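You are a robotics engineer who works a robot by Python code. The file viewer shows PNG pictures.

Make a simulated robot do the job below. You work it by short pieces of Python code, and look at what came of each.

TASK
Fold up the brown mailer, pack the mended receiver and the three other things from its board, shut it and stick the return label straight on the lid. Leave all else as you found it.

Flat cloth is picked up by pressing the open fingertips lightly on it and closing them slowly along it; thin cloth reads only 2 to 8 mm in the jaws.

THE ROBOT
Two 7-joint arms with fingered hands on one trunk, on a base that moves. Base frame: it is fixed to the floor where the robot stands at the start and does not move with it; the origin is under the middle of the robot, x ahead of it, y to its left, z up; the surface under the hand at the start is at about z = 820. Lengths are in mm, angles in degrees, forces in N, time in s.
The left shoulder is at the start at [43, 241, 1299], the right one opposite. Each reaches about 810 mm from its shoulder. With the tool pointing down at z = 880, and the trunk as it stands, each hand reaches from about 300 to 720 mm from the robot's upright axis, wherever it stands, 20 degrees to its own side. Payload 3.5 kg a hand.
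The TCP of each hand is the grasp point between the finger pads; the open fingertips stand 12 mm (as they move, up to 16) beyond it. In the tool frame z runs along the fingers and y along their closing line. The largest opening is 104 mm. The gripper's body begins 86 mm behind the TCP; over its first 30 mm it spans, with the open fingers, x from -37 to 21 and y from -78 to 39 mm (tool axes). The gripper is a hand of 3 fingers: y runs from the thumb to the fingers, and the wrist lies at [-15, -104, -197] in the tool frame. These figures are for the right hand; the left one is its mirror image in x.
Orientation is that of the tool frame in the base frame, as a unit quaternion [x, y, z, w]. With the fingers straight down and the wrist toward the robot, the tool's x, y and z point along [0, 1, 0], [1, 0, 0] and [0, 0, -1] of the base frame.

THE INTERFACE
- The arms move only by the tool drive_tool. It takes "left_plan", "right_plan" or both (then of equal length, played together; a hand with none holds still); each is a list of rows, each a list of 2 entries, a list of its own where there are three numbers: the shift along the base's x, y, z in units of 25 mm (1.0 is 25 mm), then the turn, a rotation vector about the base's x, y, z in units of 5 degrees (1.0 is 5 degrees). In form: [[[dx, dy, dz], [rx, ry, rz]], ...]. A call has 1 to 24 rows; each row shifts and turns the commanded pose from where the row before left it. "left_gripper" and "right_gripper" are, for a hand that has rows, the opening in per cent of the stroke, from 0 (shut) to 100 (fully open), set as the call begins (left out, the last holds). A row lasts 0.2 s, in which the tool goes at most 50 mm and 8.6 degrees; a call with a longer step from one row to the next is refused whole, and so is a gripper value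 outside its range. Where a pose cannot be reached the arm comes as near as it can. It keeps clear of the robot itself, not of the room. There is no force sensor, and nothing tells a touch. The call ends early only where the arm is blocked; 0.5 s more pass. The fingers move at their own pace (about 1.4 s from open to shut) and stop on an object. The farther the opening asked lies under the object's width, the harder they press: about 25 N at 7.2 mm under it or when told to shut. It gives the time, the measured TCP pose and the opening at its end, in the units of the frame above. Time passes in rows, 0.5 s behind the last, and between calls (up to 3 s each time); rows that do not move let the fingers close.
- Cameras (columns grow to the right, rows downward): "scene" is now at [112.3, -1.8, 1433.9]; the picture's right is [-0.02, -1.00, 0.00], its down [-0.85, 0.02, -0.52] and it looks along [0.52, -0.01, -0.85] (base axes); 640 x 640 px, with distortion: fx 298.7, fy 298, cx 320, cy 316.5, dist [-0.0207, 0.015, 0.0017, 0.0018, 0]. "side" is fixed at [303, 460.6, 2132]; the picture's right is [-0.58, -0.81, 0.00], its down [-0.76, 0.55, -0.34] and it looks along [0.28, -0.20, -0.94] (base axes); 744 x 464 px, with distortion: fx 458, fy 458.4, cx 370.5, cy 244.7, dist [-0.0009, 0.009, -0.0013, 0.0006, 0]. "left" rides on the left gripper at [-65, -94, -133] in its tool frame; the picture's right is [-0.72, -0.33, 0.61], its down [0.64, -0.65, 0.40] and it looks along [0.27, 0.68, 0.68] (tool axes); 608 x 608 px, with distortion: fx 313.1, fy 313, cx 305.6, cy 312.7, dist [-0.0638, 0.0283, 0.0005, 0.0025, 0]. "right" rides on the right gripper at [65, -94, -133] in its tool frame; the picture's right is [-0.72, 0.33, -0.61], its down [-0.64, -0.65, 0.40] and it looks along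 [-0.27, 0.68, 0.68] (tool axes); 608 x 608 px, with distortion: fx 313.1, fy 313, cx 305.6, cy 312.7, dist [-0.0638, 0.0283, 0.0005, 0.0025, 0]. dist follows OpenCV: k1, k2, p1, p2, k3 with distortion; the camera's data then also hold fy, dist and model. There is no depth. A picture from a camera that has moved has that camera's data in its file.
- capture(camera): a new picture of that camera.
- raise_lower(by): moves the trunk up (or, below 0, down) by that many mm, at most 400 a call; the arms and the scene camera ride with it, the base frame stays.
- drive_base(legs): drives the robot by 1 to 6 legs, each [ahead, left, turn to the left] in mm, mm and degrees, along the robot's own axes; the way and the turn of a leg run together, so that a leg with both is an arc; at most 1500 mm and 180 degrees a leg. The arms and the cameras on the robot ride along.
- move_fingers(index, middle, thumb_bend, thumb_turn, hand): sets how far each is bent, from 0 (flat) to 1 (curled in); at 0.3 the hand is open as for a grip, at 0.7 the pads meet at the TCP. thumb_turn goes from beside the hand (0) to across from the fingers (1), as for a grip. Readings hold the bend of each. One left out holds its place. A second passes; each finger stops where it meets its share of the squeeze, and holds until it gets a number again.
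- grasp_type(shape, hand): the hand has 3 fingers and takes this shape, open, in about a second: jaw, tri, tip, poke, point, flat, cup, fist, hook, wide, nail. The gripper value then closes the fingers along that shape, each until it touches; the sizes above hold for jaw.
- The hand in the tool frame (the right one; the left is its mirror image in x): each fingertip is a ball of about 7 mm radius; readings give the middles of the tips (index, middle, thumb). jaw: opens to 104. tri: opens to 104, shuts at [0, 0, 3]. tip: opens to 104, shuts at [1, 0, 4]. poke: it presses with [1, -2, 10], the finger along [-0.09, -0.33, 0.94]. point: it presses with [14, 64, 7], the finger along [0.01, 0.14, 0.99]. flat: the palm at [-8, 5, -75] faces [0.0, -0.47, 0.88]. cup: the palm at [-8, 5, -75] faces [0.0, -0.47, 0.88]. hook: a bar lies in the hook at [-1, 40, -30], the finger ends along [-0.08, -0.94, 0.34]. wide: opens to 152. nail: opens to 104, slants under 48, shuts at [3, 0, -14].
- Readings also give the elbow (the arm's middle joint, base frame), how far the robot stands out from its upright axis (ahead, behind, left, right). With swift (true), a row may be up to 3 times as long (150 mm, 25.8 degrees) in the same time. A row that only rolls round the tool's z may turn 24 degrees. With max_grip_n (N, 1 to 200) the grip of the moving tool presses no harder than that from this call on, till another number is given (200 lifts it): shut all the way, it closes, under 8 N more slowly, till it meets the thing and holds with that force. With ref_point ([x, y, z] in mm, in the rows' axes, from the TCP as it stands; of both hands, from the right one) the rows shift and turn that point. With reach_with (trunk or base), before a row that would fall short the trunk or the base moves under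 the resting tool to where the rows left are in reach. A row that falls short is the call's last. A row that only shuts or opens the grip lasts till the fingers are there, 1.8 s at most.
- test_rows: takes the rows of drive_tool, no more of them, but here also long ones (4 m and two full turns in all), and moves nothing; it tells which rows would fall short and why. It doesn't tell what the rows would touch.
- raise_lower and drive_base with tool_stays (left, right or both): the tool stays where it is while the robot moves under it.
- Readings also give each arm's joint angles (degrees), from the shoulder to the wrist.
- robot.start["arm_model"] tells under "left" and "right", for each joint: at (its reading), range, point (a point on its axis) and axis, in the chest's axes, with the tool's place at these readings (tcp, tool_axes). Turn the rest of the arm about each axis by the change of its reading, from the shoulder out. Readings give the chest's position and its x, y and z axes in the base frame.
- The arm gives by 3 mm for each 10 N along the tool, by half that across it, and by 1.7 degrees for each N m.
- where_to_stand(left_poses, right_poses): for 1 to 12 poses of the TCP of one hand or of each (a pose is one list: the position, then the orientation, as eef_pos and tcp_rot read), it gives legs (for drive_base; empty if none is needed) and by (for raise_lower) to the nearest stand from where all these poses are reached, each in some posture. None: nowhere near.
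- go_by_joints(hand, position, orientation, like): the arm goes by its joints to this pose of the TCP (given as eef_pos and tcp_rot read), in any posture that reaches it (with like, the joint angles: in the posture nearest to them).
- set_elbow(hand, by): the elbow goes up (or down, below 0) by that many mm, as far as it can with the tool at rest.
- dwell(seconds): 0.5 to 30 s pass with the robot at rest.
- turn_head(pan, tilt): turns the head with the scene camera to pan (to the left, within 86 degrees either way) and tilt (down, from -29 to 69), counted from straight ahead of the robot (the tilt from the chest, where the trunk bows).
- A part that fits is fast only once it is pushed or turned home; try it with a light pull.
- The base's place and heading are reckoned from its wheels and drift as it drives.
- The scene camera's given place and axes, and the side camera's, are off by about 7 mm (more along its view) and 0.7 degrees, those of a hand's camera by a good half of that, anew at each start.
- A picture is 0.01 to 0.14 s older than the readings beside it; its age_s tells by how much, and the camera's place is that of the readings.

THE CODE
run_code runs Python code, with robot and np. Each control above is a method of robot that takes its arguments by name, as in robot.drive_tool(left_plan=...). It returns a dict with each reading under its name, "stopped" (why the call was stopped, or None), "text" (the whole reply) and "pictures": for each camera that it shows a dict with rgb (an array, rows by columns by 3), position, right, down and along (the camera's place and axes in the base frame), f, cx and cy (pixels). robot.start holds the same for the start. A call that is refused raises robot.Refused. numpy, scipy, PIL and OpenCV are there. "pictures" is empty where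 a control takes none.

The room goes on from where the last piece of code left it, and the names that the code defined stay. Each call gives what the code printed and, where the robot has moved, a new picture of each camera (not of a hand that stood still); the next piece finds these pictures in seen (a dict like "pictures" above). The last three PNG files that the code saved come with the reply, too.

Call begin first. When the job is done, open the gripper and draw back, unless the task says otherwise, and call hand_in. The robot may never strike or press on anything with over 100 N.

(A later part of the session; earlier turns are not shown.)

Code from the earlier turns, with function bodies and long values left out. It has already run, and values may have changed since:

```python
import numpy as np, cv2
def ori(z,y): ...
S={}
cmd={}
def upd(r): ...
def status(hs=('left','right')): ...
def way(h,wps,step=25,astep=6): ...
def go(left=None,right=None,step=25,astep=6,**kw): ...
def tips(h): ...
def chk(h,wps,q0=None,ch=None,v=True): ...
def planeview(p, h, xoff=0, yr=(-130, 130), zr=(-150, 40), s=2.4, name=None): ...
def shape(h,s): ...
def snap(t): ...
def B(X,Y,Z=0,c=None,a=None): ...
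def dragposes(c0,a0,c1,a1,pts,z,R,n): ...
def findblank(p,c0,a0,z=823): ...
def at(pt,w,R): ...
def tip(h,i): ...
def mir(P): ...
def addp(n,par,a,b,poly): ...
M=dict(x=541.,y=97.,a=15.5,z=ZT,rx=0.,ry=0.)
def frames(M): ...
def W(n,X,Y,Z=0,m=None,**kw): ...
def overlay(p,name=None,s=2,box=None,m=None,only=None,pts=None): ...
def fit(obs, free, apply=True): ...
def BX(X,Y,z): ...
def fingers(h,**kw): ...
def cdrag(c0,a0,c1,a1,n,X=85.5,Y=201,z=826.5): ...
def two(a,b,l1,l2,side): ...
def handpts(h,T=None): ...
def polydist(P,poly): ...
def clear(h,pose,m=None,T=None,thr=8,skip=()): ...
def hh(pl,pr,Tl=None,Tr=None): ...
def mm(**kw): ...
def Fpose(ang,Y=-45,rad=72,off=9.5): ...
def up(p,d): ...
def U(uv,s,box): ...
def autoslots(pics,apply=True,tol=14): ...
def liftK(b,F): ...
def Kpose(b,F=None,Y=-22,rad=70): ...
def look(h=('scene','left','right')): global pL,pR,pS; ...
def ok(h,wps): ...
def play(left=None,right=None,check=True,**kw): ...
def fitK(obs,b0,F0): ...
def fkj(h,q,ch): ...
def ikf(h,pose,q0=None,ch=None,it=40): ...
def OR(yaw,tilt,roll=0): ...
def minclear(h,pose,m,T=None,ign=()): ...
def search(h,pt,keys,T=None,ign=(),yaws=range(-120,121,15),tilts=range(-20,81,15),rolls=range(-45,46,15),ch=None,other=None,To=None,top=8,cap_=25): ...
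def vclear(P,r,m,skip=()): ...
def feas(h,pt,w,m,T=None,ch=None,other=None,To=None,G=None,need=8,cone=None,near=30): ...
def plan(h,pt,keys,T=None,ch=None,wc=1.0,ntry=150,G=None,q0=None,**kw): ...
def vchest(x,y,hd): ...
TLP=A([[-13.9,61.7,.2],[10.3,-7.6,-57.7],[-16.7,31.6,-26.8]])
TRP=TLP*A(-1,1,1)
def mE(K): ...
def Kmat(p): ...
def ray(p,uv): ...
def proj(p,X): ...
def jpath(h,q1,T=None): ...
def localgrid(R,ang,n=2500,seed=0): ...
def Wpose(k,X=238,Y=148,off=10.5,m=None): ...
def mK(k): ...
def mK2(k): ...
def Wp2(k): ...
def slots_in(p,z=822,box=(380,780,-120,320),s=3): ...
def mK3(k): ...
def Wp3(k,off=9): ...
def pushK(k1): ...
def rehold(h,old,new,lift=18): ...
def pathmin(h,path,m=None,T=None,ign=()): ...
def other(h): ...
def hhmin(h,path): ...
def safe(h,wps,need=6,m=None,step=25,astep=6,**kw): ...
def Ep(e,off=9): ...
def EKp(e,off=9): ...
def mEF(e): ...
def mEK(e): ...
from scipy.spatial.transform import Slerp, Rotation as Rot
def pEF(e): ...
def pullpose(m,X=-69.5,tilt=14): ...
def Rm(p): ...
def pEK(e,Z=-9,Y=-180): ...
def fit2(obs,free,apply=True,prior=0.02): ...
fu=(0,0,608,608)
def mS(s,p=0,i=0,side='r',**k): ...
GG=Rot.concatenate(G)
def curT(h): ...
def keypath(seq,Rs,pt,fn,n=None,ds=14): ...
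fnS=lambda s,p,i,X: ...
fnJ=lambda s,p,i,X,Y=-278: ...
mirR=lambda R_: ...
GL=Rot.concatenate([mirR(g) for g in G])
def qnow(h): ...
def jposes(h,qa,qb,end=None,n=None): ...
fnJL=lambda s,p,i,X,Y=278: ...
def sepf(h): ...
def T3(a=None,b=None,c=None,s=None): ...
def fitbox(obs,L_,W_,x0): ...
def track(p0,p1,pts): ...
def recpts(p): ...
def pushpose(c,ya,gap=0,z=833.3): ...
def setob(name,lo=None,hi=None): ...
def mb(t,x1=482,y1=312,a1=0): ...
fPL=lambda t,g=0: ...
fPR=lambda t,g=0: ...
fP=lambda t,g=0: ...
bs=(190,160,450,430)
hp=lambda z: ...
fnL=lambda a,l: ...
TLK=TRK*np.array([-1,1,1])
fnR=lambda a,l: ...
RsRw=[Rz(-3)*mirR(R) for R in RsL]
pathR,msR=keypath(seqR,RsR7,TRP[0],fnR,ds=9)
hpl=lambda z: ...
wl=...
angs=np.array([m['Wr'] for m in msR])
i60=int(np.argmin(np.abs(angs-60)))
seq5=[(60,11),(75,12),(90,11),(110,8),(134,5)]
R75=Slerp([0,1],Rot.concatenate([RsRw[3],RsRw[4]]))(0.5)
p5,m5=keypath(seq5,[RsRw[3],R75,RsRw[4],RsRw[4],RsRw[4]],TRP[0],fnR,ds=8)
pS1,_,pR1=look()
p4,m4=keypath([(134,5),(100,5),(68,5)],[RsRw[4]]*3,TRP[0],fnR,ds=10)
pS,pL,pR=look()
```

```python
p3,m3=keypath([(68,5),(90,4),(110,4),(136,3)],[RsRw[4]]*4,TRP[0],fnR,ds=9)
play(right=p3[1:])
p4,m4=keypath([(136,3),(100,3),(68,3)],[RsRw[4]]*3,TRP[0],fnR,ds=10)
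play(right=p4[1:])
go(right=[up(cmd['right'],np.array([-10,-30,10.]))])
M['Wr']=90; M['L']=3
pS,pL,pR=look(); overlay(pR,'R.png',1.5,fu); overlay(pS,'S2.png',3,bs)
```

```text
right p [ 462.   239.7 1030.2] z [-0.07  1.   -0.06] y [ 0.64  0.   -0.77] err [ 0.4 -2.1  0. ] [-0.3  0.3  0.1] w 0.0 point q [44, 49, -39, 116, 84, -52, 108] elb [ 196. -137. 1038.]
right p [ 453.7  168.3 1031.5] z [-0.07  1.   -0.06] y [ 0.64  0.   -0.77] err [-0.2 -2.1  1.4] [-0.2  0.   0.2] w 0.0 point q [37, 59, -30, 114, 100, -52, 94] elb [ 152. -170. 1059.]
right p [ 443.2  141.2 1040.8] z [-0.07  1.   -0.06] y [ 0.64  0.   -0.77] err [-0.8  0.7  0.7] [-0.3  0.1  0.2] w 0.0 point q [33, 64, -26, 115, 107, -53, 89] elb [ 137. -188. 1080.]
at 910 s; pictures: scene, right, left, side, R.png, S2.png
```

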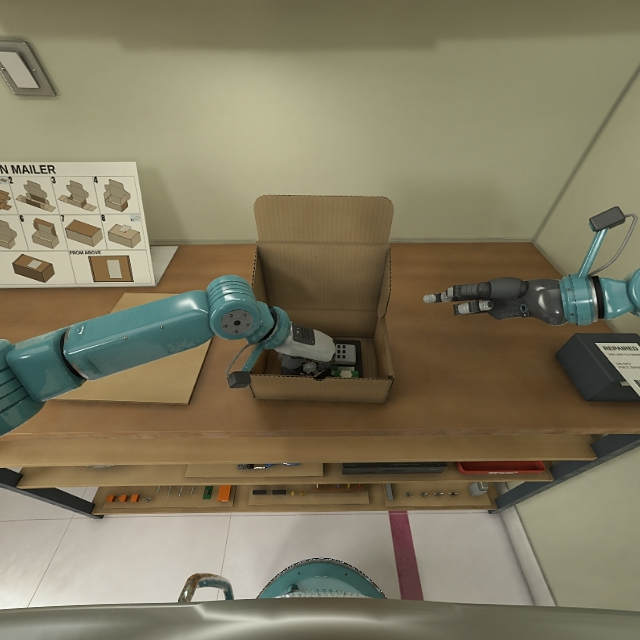

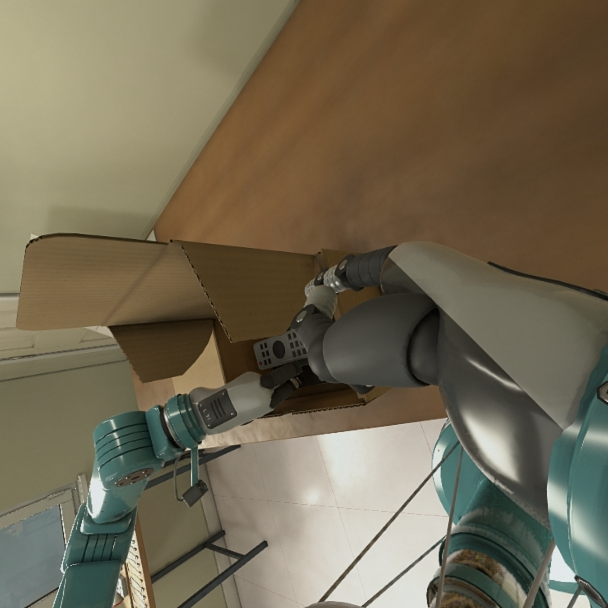

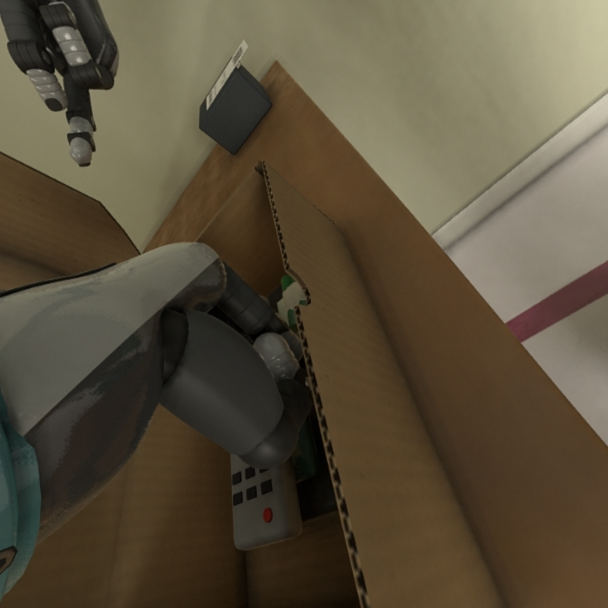

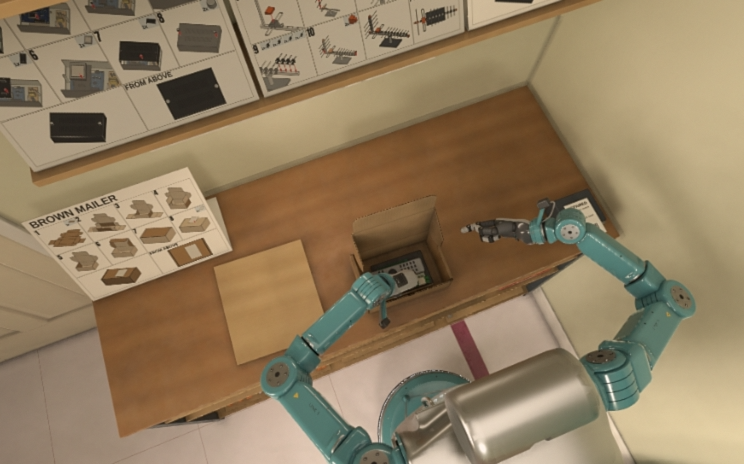

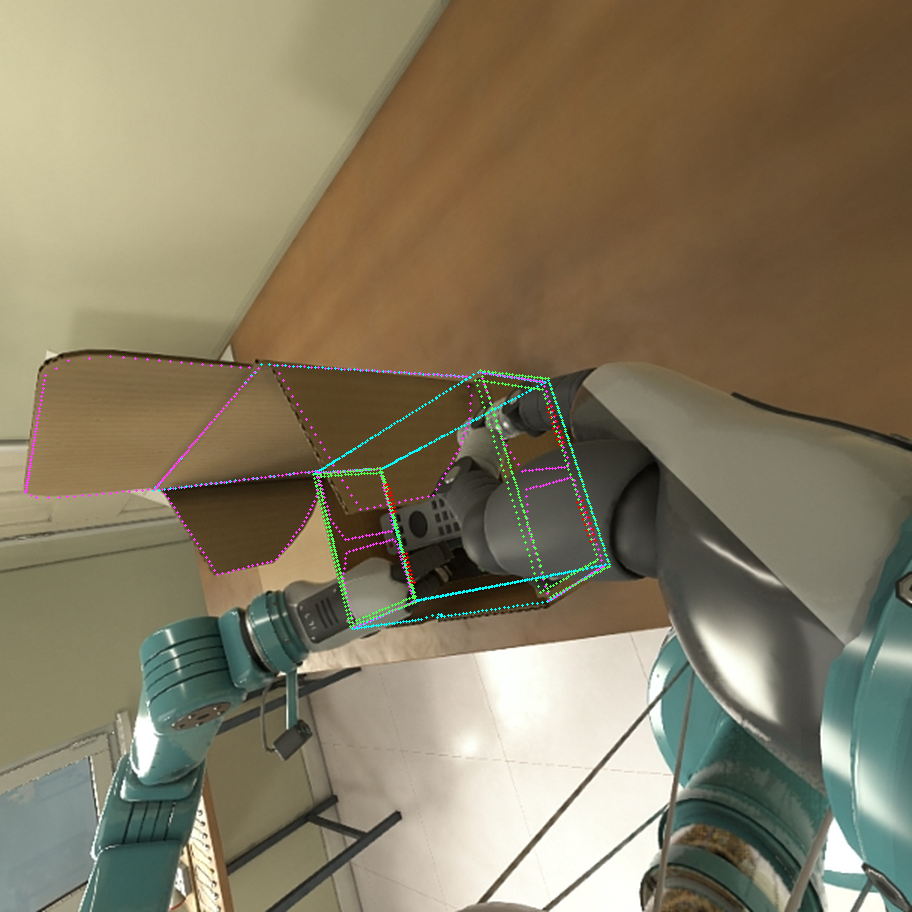

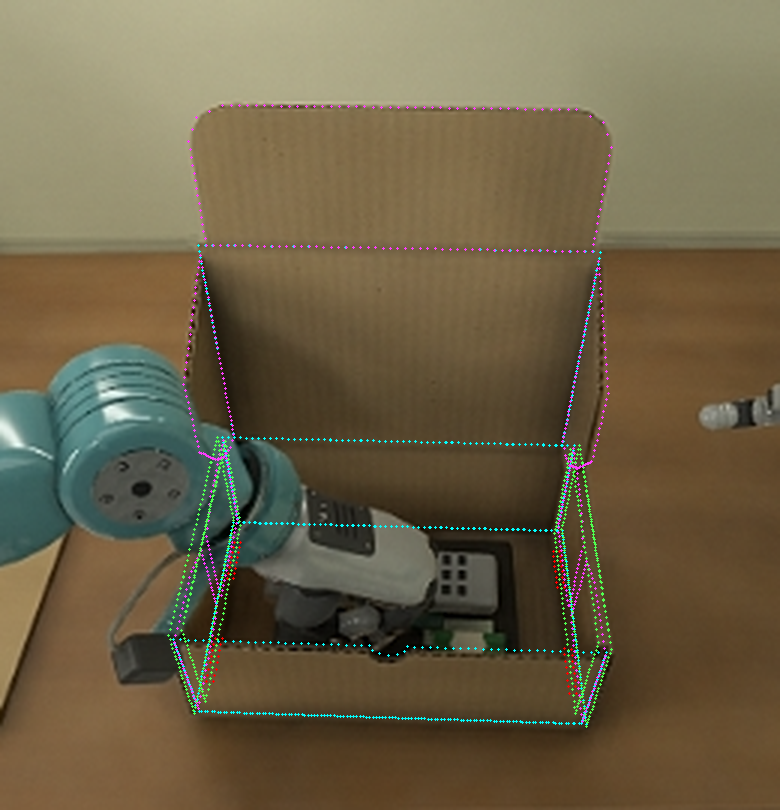

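```python
M['Wr']=93
go(left=[hpl(870),hpl(960),up(hpl(985),np.array([-50,40,0.]))],step=15)
shape('left','point'); r=robot.dwell(seconds=1.5); upd(r)
Yf=-5
fnT=lambda t,l:(W('T',385,Yf,-9,m=mm(T=t,L=l)),mm(T=max(t,-2),L=l))
fnS=lambda t,l:(W('L',288,Yf,8.5,m=mm(T=t,L=l)),mm(T=t,L=l))
seqT=[(-16,3),(0,8),(30,9),(60,8),(90,4),(108,2)]
for s_ in seqT: print(s_,np.round(fnT(*s_)[0]),np.round(fnS(*s_)[0]))
RsS=plan('left',TLP[0],[fnS(110,4)],T=TLP,G=GL,need=9,q0=qnow('left'))
RsS2=plan('left',TLP[0],[fnS(110,4)],T=TLP,G=localgrid(cmd['left'][1],100,6000),need=9,q0=qnow('left'))
RsT=plan('right',TRP[0],[fnT(*s_) for s_ in seqT],T=TRP,G=GG,need=10,q0=qnow('right'))
```

```text
left p [390.6 371.1 988.6] z [ 0.11 -0.   -0.99] y [ 0.14 -0.99  0.02] err [-0.8 -1.   0.3] [-0.1 -0.1  0.3] w 0.0 poke q [76, 41, -68, 123, 78, -67, -6] elb [ 286.  735. 1115.]
point [[-12.2, 60.8, 2.4], [10.2, -7.2, -53.5], [-19.4, 33.5, -26.6]] [0.28, 0.98, 1.0, 0.65] 0.0
(-16, 3) [ 588.  308. 1124.] [ 555.  309. 1031.]
(0, 8) [ 551.  309. 1128.] [ 545.  309. 1029.]
(30, 9) [ 514.  310. 1119.] [ 543.  309. 1029.]
(60, 8) [ 493.  311. 1096.] [ 545.  309. 1029.]
(90, 4) [ 495.  311. 1068.] [ 553.  309. 1030.]
(108, 2) [ 501.  311. 1050.] [ 557.  309. 1031.]
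1 1 | 
z [ 0.87 -0.46  0.19] y [0.44 0.89 0.16] cl 10 [14, -20, -39, 82, 66, 49, 0]
0 0 | 68 68 | 102 102 | 506 150 | 1084 150 | 1599 150 | 1838 150 | 
z [-0.31 -0.08 -0.95] y [ 0.71  0.65 -0.28] cl 10 [100, 11, -57, 59, 79, -99, 8]
z [-0.29 -0.02 -0.96] y [ 0.66  0.72 -0.22] cl 15 [95, 17, -52, 74, 83, -98, 11]
z [-0.29 -0.02 -0.96] y [ 0.66  0.72 -0.22] cl 19 [91, 21, -51, 86, 84, -99, 19]
z [-0.18  0.11 -0.98] y [ 0.65  0.75 -0.04] cl 22 [80, 29, -48, 104, 81, -89, 21]
z [-0.07  0.03 -1.  ] y [ 0.64  0.77 -0.02] cl 26 [79, 30, -52, 108, 74, -86, 19]
z [-0.07  0.03 -1.  ] y [ 0.64  0.77 -0.02] cl 26 [76, 31, -52, 108, 72, -84, 18]
at 918 s; pictures: scene, left, side
```

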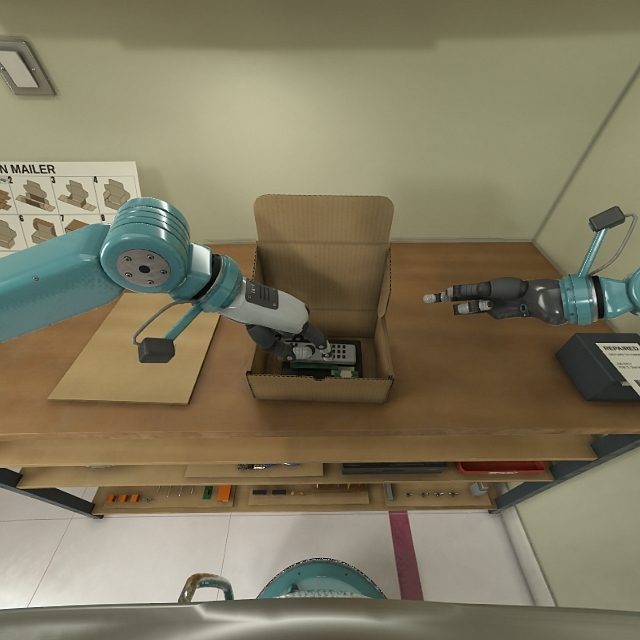

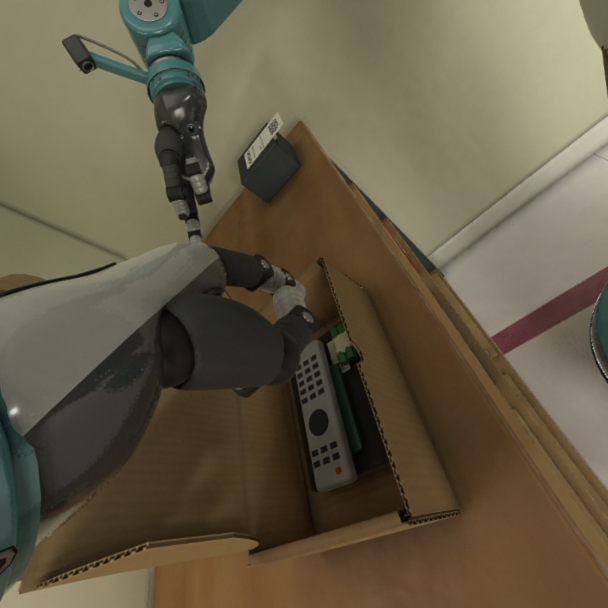

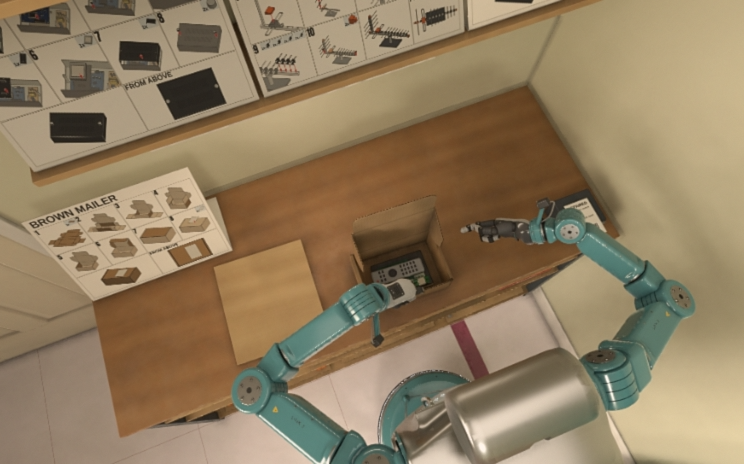

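```python
fnS=lambda t,l,u:(W('L',165.5+u,Yf,8.5,m=mm(T=t,L=l)),mm(T=t,L=l))
seqS=[(0,8,135),(30,9,135),(60,8,125),(90,4,95),(110,2,75)]
Gl=localgrid(cmd['left'][1],110,8000)
RsS=plan('left',TLP[0],[fnS(*s_) for s_ in seqS],T=TLP,G=Gl,need=10,q0=qnow('left'))
```

```text
1268 150 | 787 150 | 430 150 | 311 150 | 211 150 | 
z [ 0.89  0.45 -0.03] y [ 0.44 -0.85  0.3 ] cl 38 [68, 22, -97, 118, -42, -90, 18]
z [ 0.89  0.45 -0.03] y [ 0.44 -0.85  0.3 ] cl 36 [68, 22, -97, 118, -42, -90, 18]
z [ 0.89  0.45 -0.03] y [ 0.44 -0.85  0.3 ] cl 26 [67, 22, -97, 117, -43, -89, 18]
z [ 0.83  0.56 -0.05] y [ 0.55 -0.78  0.29] cl 24 [68, 15, -101, 108, -40, -98, 22]
z [ 0.83  0.56 -0.05] y [ 0.55 -0.78  0.29] cl 16 [65, 15, -101, 105, -43, -96, 23]
at 918 s; pictures: scene, side
```

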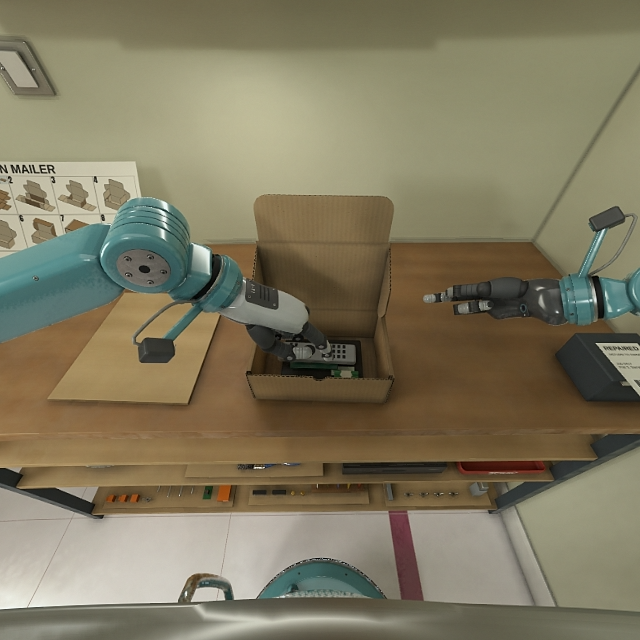

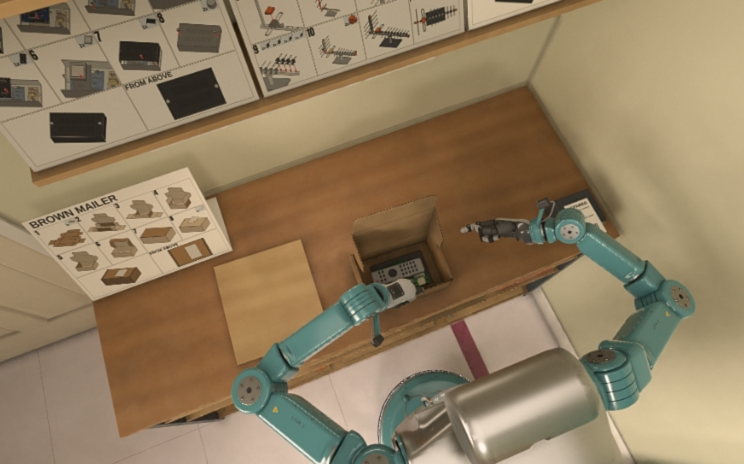

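```python
RS=ori([0.85,0.52,-0.04],[0.51,-0.81,0.29])
for s_ in seqS: print(s_, minclear('left',at(TLP[0],fnS(*s_)[0],RS),fnS(*s_)[1],TLP,ign=('L:index',)) , clear('left',at(TLP[0],fnS(*s_)[0],RS),fnS(*s_)[1],TLP,thr=22))
R0=cmd['left'][1]; sl=Slerp([0,1],Rot.concatenate([R0,RS]))
wl=[at(TLP[0],np.array([450,305,1030.]),R0), at(TLP[0],np.array([500,300,1035.]),sl(0.5)), at(TLP[0],fnS(0,8,135)[0]+np.array([-10,0,0]),RS)]
print(ok('left',wl),pathmin('left',way('left',wl),T=TLP)); chk('left',wl)
pathT,msT=keypath(seqT,RsT,TRP[0],fnT,ds=9)
R0=cmd['right'][1]; sl=Slerp([0,1],Rot.concatenate([R0,RsT[0]]))
wr_=[at(TRP[0],np.array([500,130,1100.]),sl(0.5)), at(TRP[0],np.array([585,150,1135.]),RsT[0]), up(pathT[0],np.array([4,0,8.])),pathT[0]]
print(ok('right',wr_),pathmin('right',way('right',wr_),T=TRP)); chk('right',wr_);
```

```text
(0, 8, 135) (12, 'T:index') {'L:index': 0, 'T:index': 12}
(30, 9, 135) (12, 'T:index') {'L:index': 0, 'T:index': 12}
(60, 8, 125) (22, 'T:index') {'L:index': 0, 'T:index': 22}
(90, 4, 95) (22, 'F:cam') {'L:index': 0}
(110, 2, 75) (19, 'F:cam') {'F:cam': 19, 'L:index': 0}
True (22, 'L:index')
left [ 455.  368. 1031.] ep 0 er 0 [82, 35, -65, 107, 86, -71, -15] elb [ 312.  709. 1139.] wr [ 435.  473. 1227.]
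left [ 484.  361. 1041.] ep 0 er 0 [76, 30, -72, 130, 23, -83, 8] elb [ 314.  684. 1101.] wr [ 315.  414. 1177.]
left [ 500.  363. 1037.] ep 0 er 0 [71, 18, -100, 118, -39, -100, 17] elb [ 318.  624. 1060.] wr [ 277.  349. 1029.]
True (11, 'T:thumb')
right [ 446.  104. 1119.] ep 0 er 0 [70, 52, -33, 97, 104, -94, 51] elb [ 239. -152. 1125.] wr [ 453.  -55. 1276.]
right [ 550.  100. 1151.] ep 0 er 0 [98, 30, -52, 64, 84, -105, -5] elb [ 327.  -53. 1217.] wr [ 547.   36. 1365.]
right [ 557.  257. 1147.] ep 0 er 0 [101, 10, -56, 56, 79, -99, 6] elb [ 354.   49. 1231.] wr [ 554.  193. 1362.]
right [ 553.  257. 1139.] ep 0 er 0 [100, 11, -56, 59, 79, -99, 8] elb [ 354.   43. 1223.] wr [ 550.  193. 1354.]
at 918 s; pictures: scene, side
```

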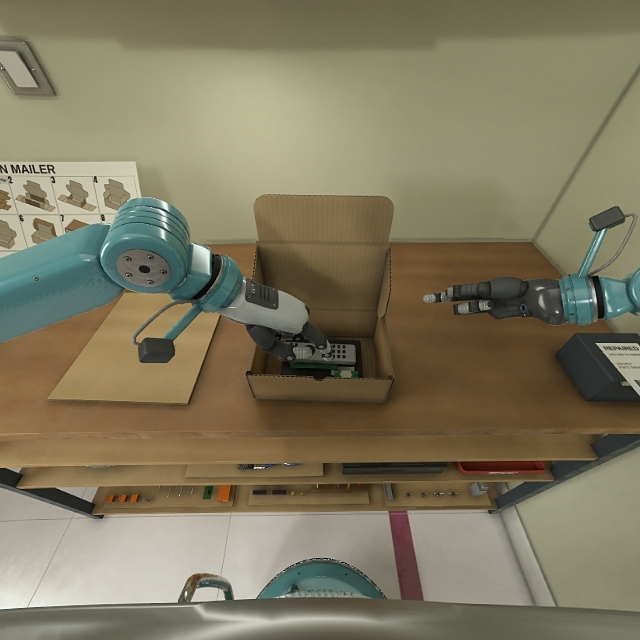

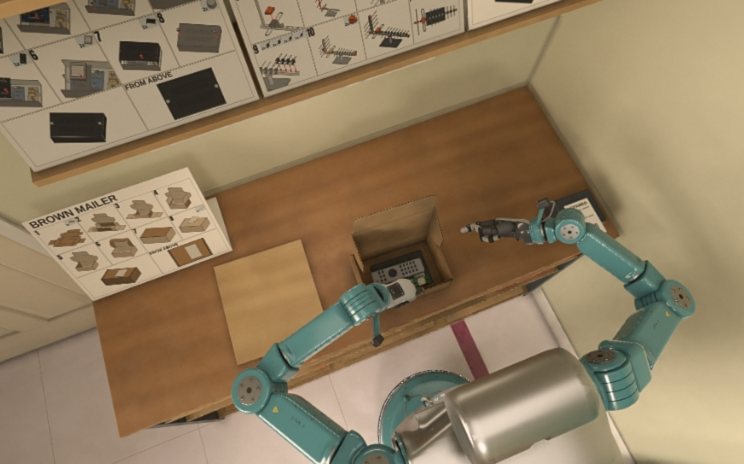

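```python
go(left=wl,step=20,astep=7)
go(right=wr_,step=20,astep=7)
status(); print(curT('left'),curT('right'))
pS,pL,pR=look(); overlay(pR,'R.png',1.5,fu); overlay(pL,'L.png',1.5,fu); overlay(pS,'S2.png',3,bs)
```

```text
left p [ 499.2  361.5 1037.3] z [ 0.85  0.52 -0.04] y [ 0.51 -0.81  0.29] err [-0.9 -1.4  0.3] [ 0.2 -0.  -0.2] w 0.0 point q [74, 17, -103, 118, -36, -102, 20] elb [ 323.  619. 1075.]
right p [ 554.6  255.9 1138.2] z [-0.31 -0.08 -0.95] y [ 0.71  0.64 -0.29] err [ 1.3 -1.3 -1.1] [-0.4 -0.2 -0. ] w 0.0 point q [100, 11, -57, 59, 79, -99, 7] elb [ 354.   46. 1223.]
left p [ 499.2  362.  1037.1] z [ 0.86  0.52 -0.04] y [ 0.5  -0.81  0.29] err [-0.8 -0.9  0.1] [ 0.2  0.1 -0.4] w 0.0 point q [76, 17, -104, 119, -35, -102, 20] elb [ 328.  621. 1075.]
right p [ 554.6  255.9 1138.2] z [-0.31 -0.08 -0.95] y [ 0.71  0.64 -0.29] err [ 1.3 -1.3 -1.1] [-0.4 -0.2 -0. ] w 0.0 point q [100, 11, -57, 59, 79, -99, 7] elb [ 354.   46. 1223.]
[[-13.2  63.5   0.1]
 [  9.2  -7.3 -56.7]
 [-18.4  31.2 -27. ]] [[ 13.9  63.5  -0.5]
 [ -9.6  -6.9 -55.8]
 [ 16.7  31.  -26.4]]
at 928 s; pictures: scene, right, left, side, R.png, L.png, S2.png
```

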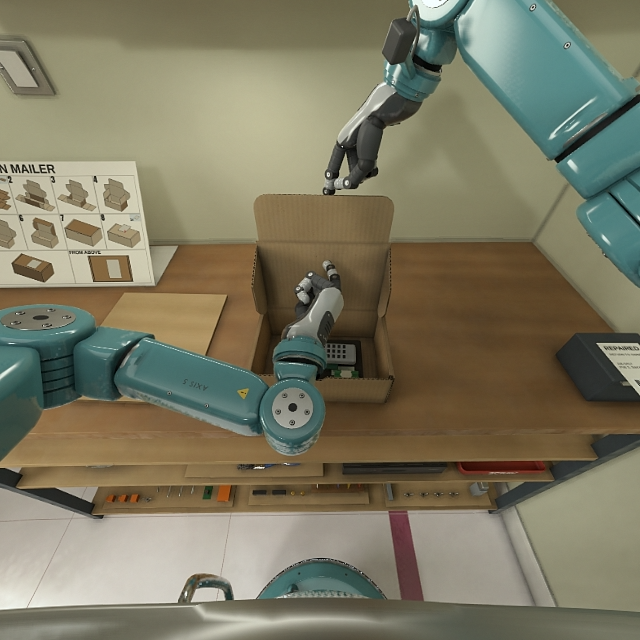

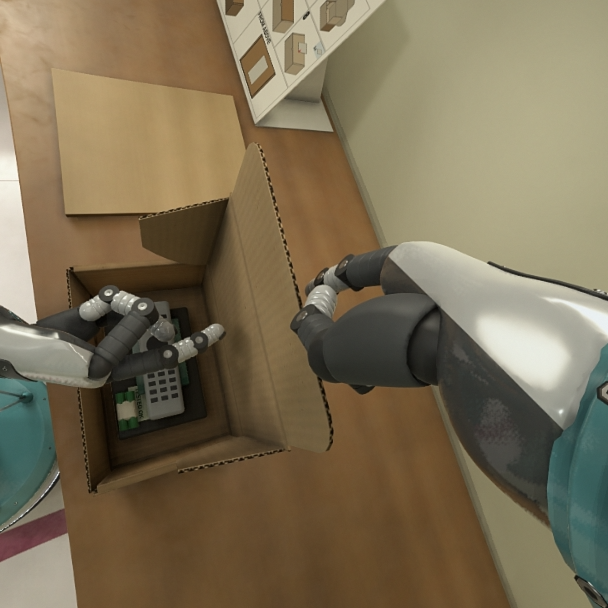

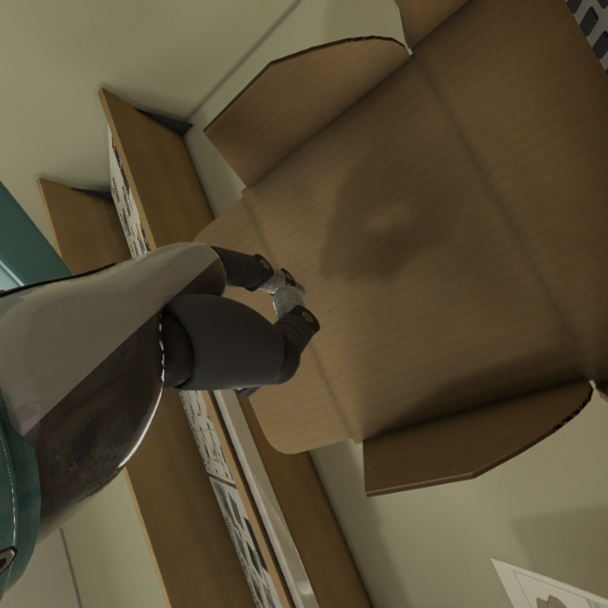

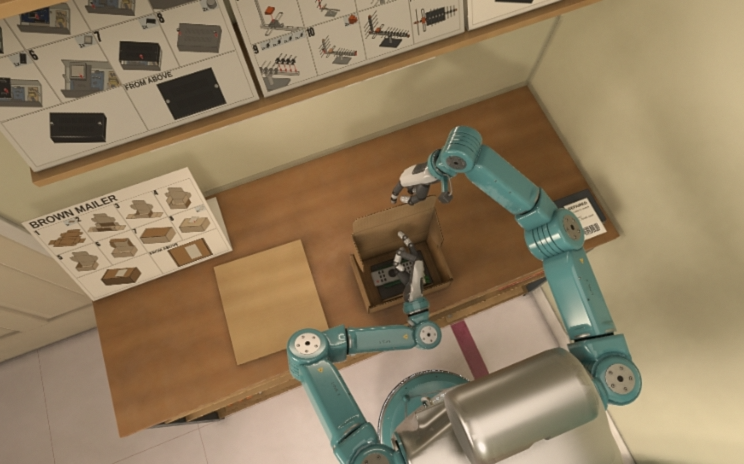

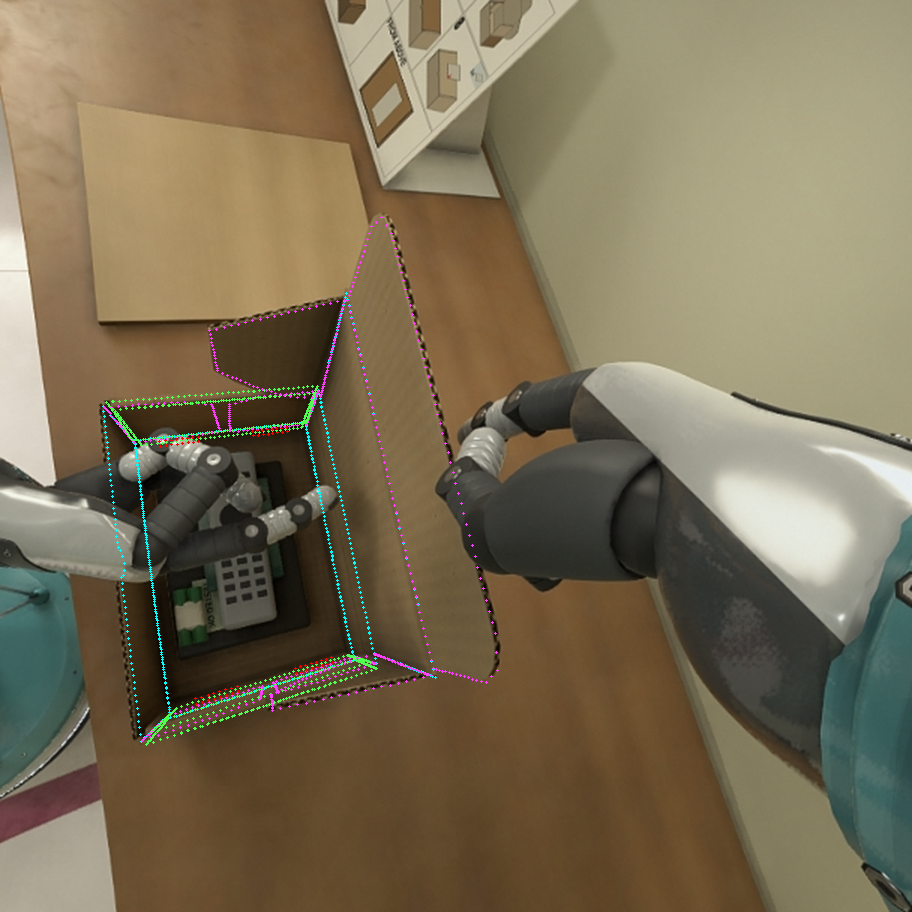

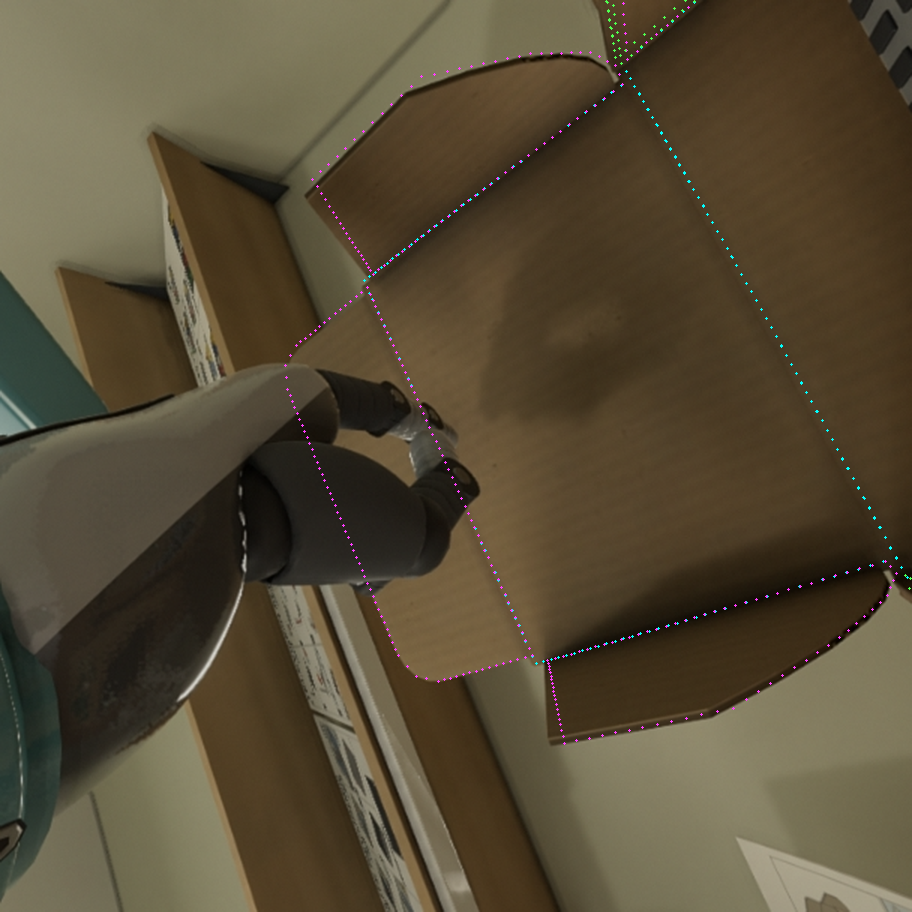

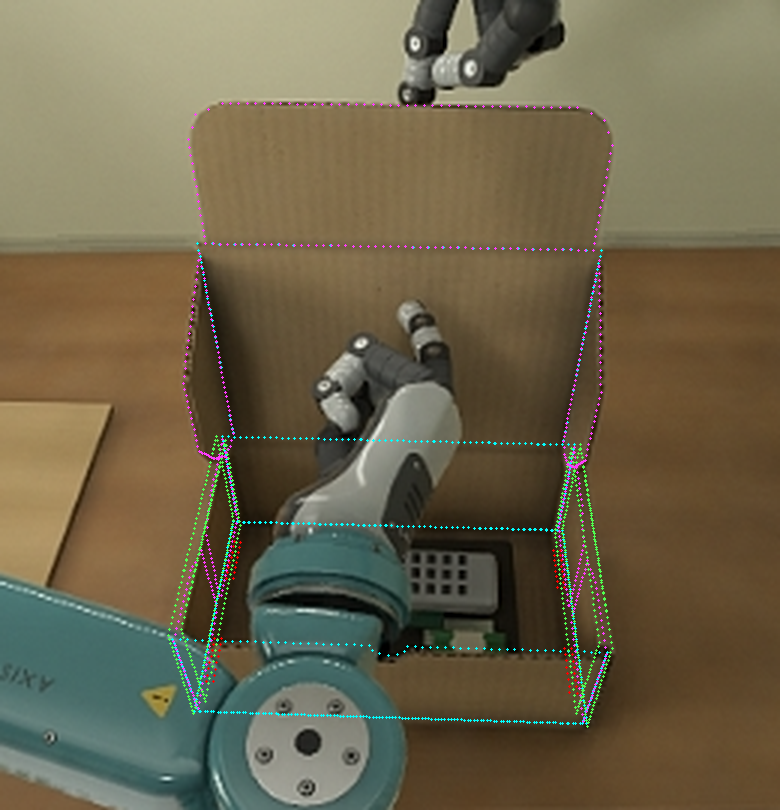

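```python
KT=np.array([s_[0] for s_ in seqT],float); slT=Slerp(KT,Rot.concatenate(list(RsT)))
def flapP(t,l,u,dx=0):
    return at(TLP[0],fnS(t,l,u)[0],RS), at(TRP[0],fnT(t,l)[0],slT(np.clip(t,KT[0],KT[-1])))
def flap_seq(a,b,n):
    L_=[];R_=[]
    for s in np.linspace(0,1,n+1)[1:]:
        v=np.array(a)*(1-s)+np.array(b)*s
        l_,r_=flapP(*v); L_.append(l_); R_.append(r_)
    return L_,R_
go(left=[flapP(0,8,135)[0]],step=6)
l1,r1=flap_seq((-16,3,135),(0,8,135),5); l1=[flapP(0,8,135)[0]]*5
l2,r2=flap_seq((0,8,135),(30,9,135),6)
print([hh(a,b,TLP,TRP)[0] for a,b in zip(l2,r2)])
play(left=l1+l2,right=r1+r2)
M.update(T=30,L=9)
pS,pL,pR=look(); overlay(pR,'R.png',1.5,fu); overlay(pL,'L.png',1.5,fu); overlay(pS,'S2.png',3,bs)
```

```text
left p [ 509.2  362.4 1038.2] z [ 0.86  0.52 -0.04] y [ 0.5  -0.81  0.29] err [-0.9 -0.4  1.2] [ 0.2  0.1 -0.4] w 0.0 point q [76, 18, -103, 117, -35, -100, 21] elb [ 330.  623. 1079.]
[72, 69, 65, 61, 57, 53]
left p [ 504.5  361.5 1037.1] z [ 0.86  0.51 -0.04] y [ 0.5  -0.81  0.29] err [-3.2 -1.5  0.5] [ 0.1 -0.  -0.4] w 96.4 point q [76, 17, -104, 118, -35, -101, 20] elb [ 326.  621. 1077.]
right p [ 484.9  255.6 1130.8] z [-0.29 -0.02 -0.96] y [ 0.66  0.72 -0.21] err [ 1.4 -0.6  1.4] [ 0.1 -0.5 -0.5] w 0.0 point q [91, 21, -52, 86, 84, -99, 19] elb [ 345.  -15. 1179.]
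at 932 s; pictures: scene, right, left, side, R.png, L.png, S2.png
```

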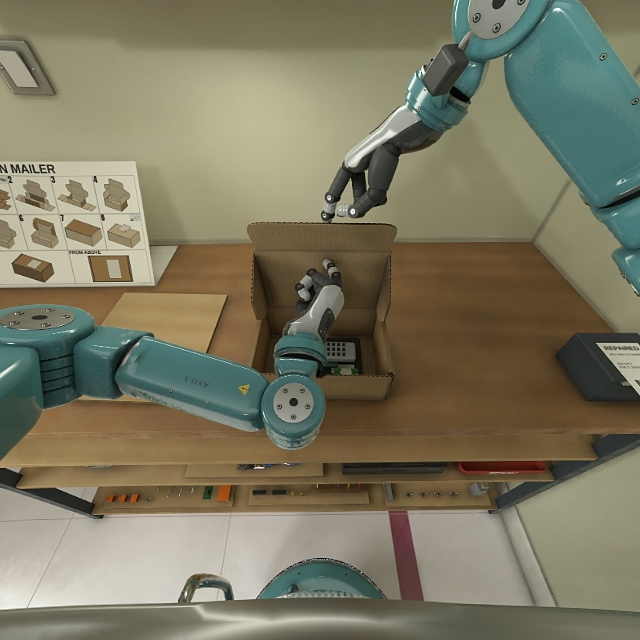

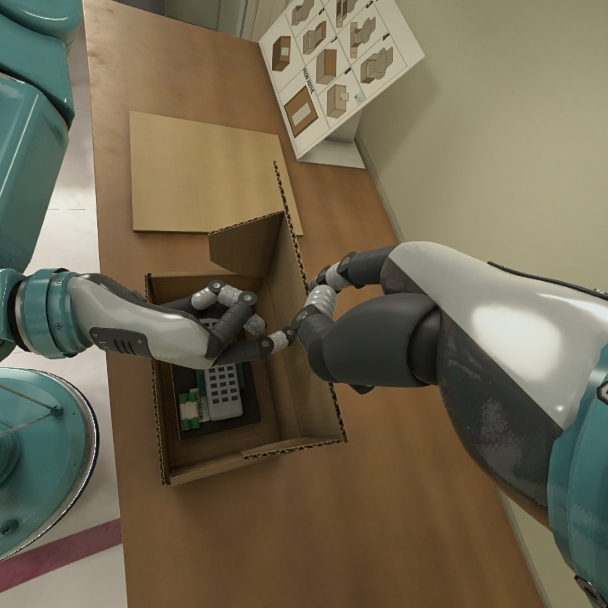

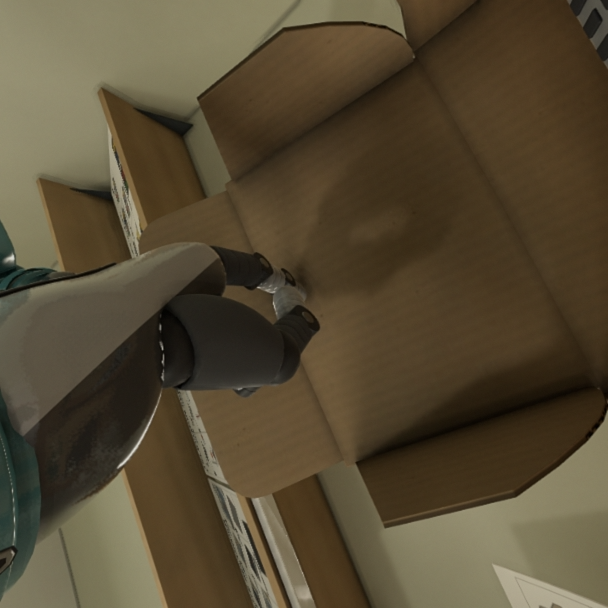

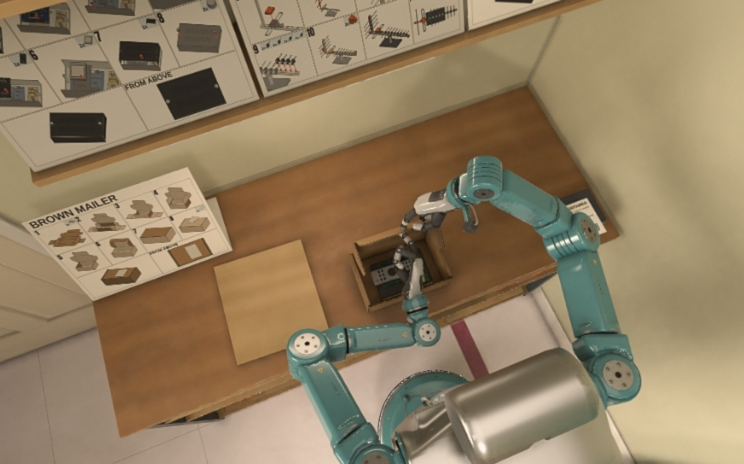

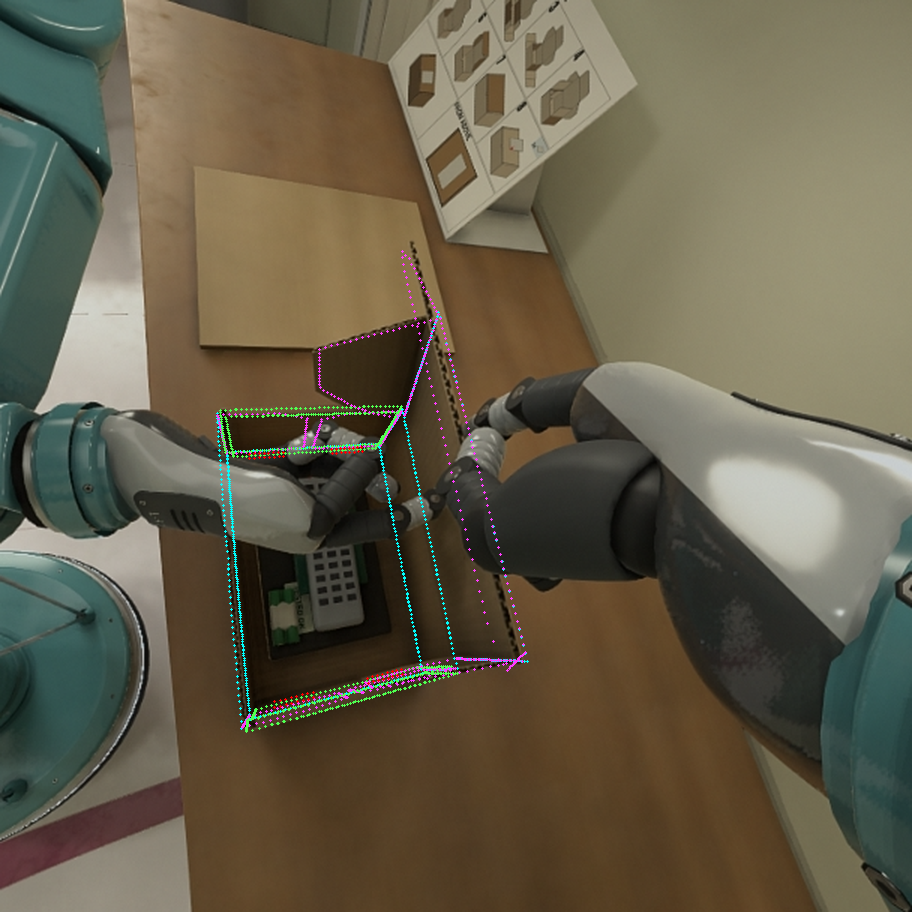

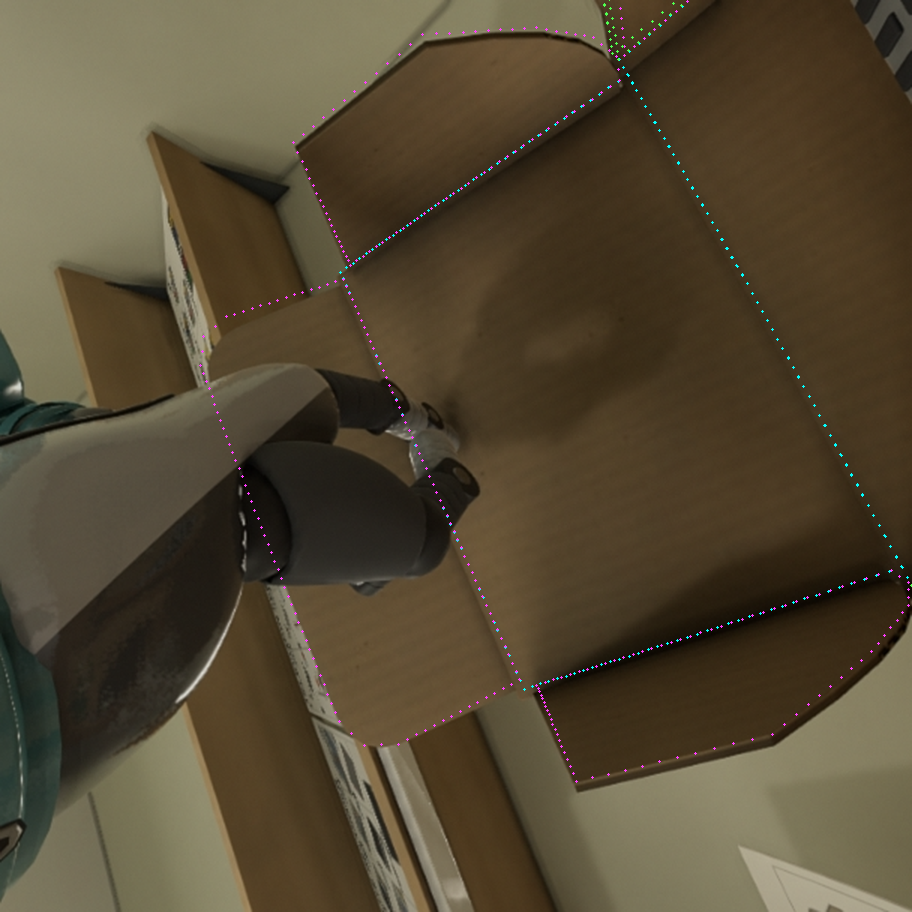

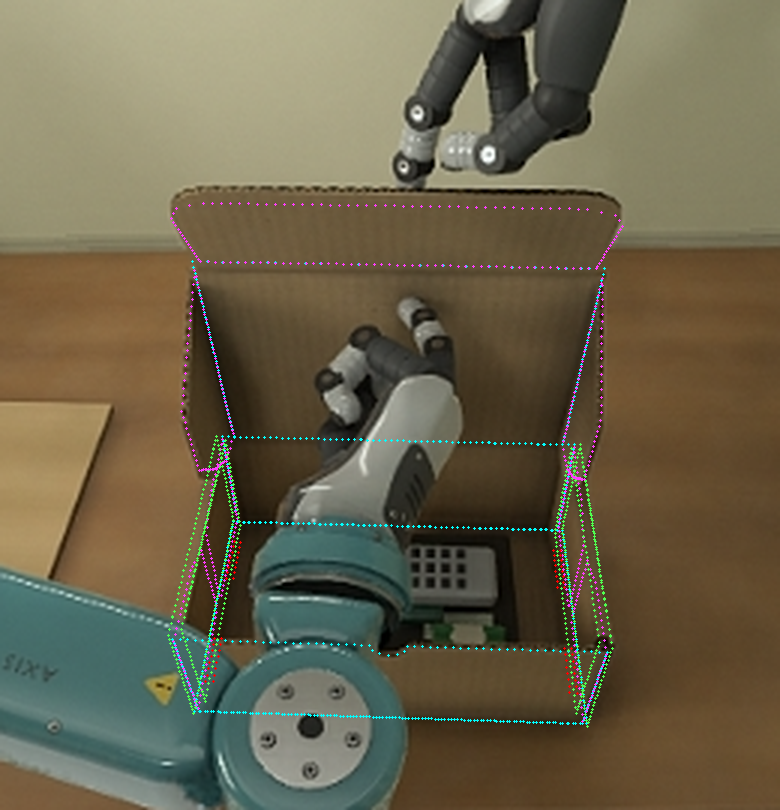

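```python
l2,r2=flap_seq((30,9,135),(60,8,125),6)
l3,r3=flap_seq((60,8,125),(75,6,112),3)
print([hh(a,b,TLP,TRP)[0] for a,b in zip(l2+l3,r2+r3)])
play(left=l2+l3,right=r2+r3)
M.update(T=68,L=9,x=M['x']+4)
pS,pL,pR=look(); overlay(pR,'R.png',1.5,fu); overlay(pL,'L.png',1.5,fu); overlay(pS,'S2.png',3,bs)
```

```text
[50, 47, 44, 40, 37, 33, 32, 32, 31]
left p [ 513.5  360.8 1017.2] z [ 0.86  0.51 -0.04] y [ 0.5  -0.82  0.29] err [-3.1 -1.8  2.3] [ 0.1 -0.1 -0.5] w 0.0 point q [74, 17, -104, 114, -37, -98, 23] elb [ 326.  622. 1067.]
right p [ 463.3  253.9 1084.7] z [-0.11  0.08 -0.99] y [ 0.65  0.76 -0.02] err [ 0.5 -1.4  2. ] [ 0.3 -0.7 -0.4] w 0.0 point q [80, 30, -49, 107, 77, -87, 20] elb [ 316.  -54. 1128.]
at 934 s; pictures: scene, right, left, side, R.png, L.png, S2.png
```

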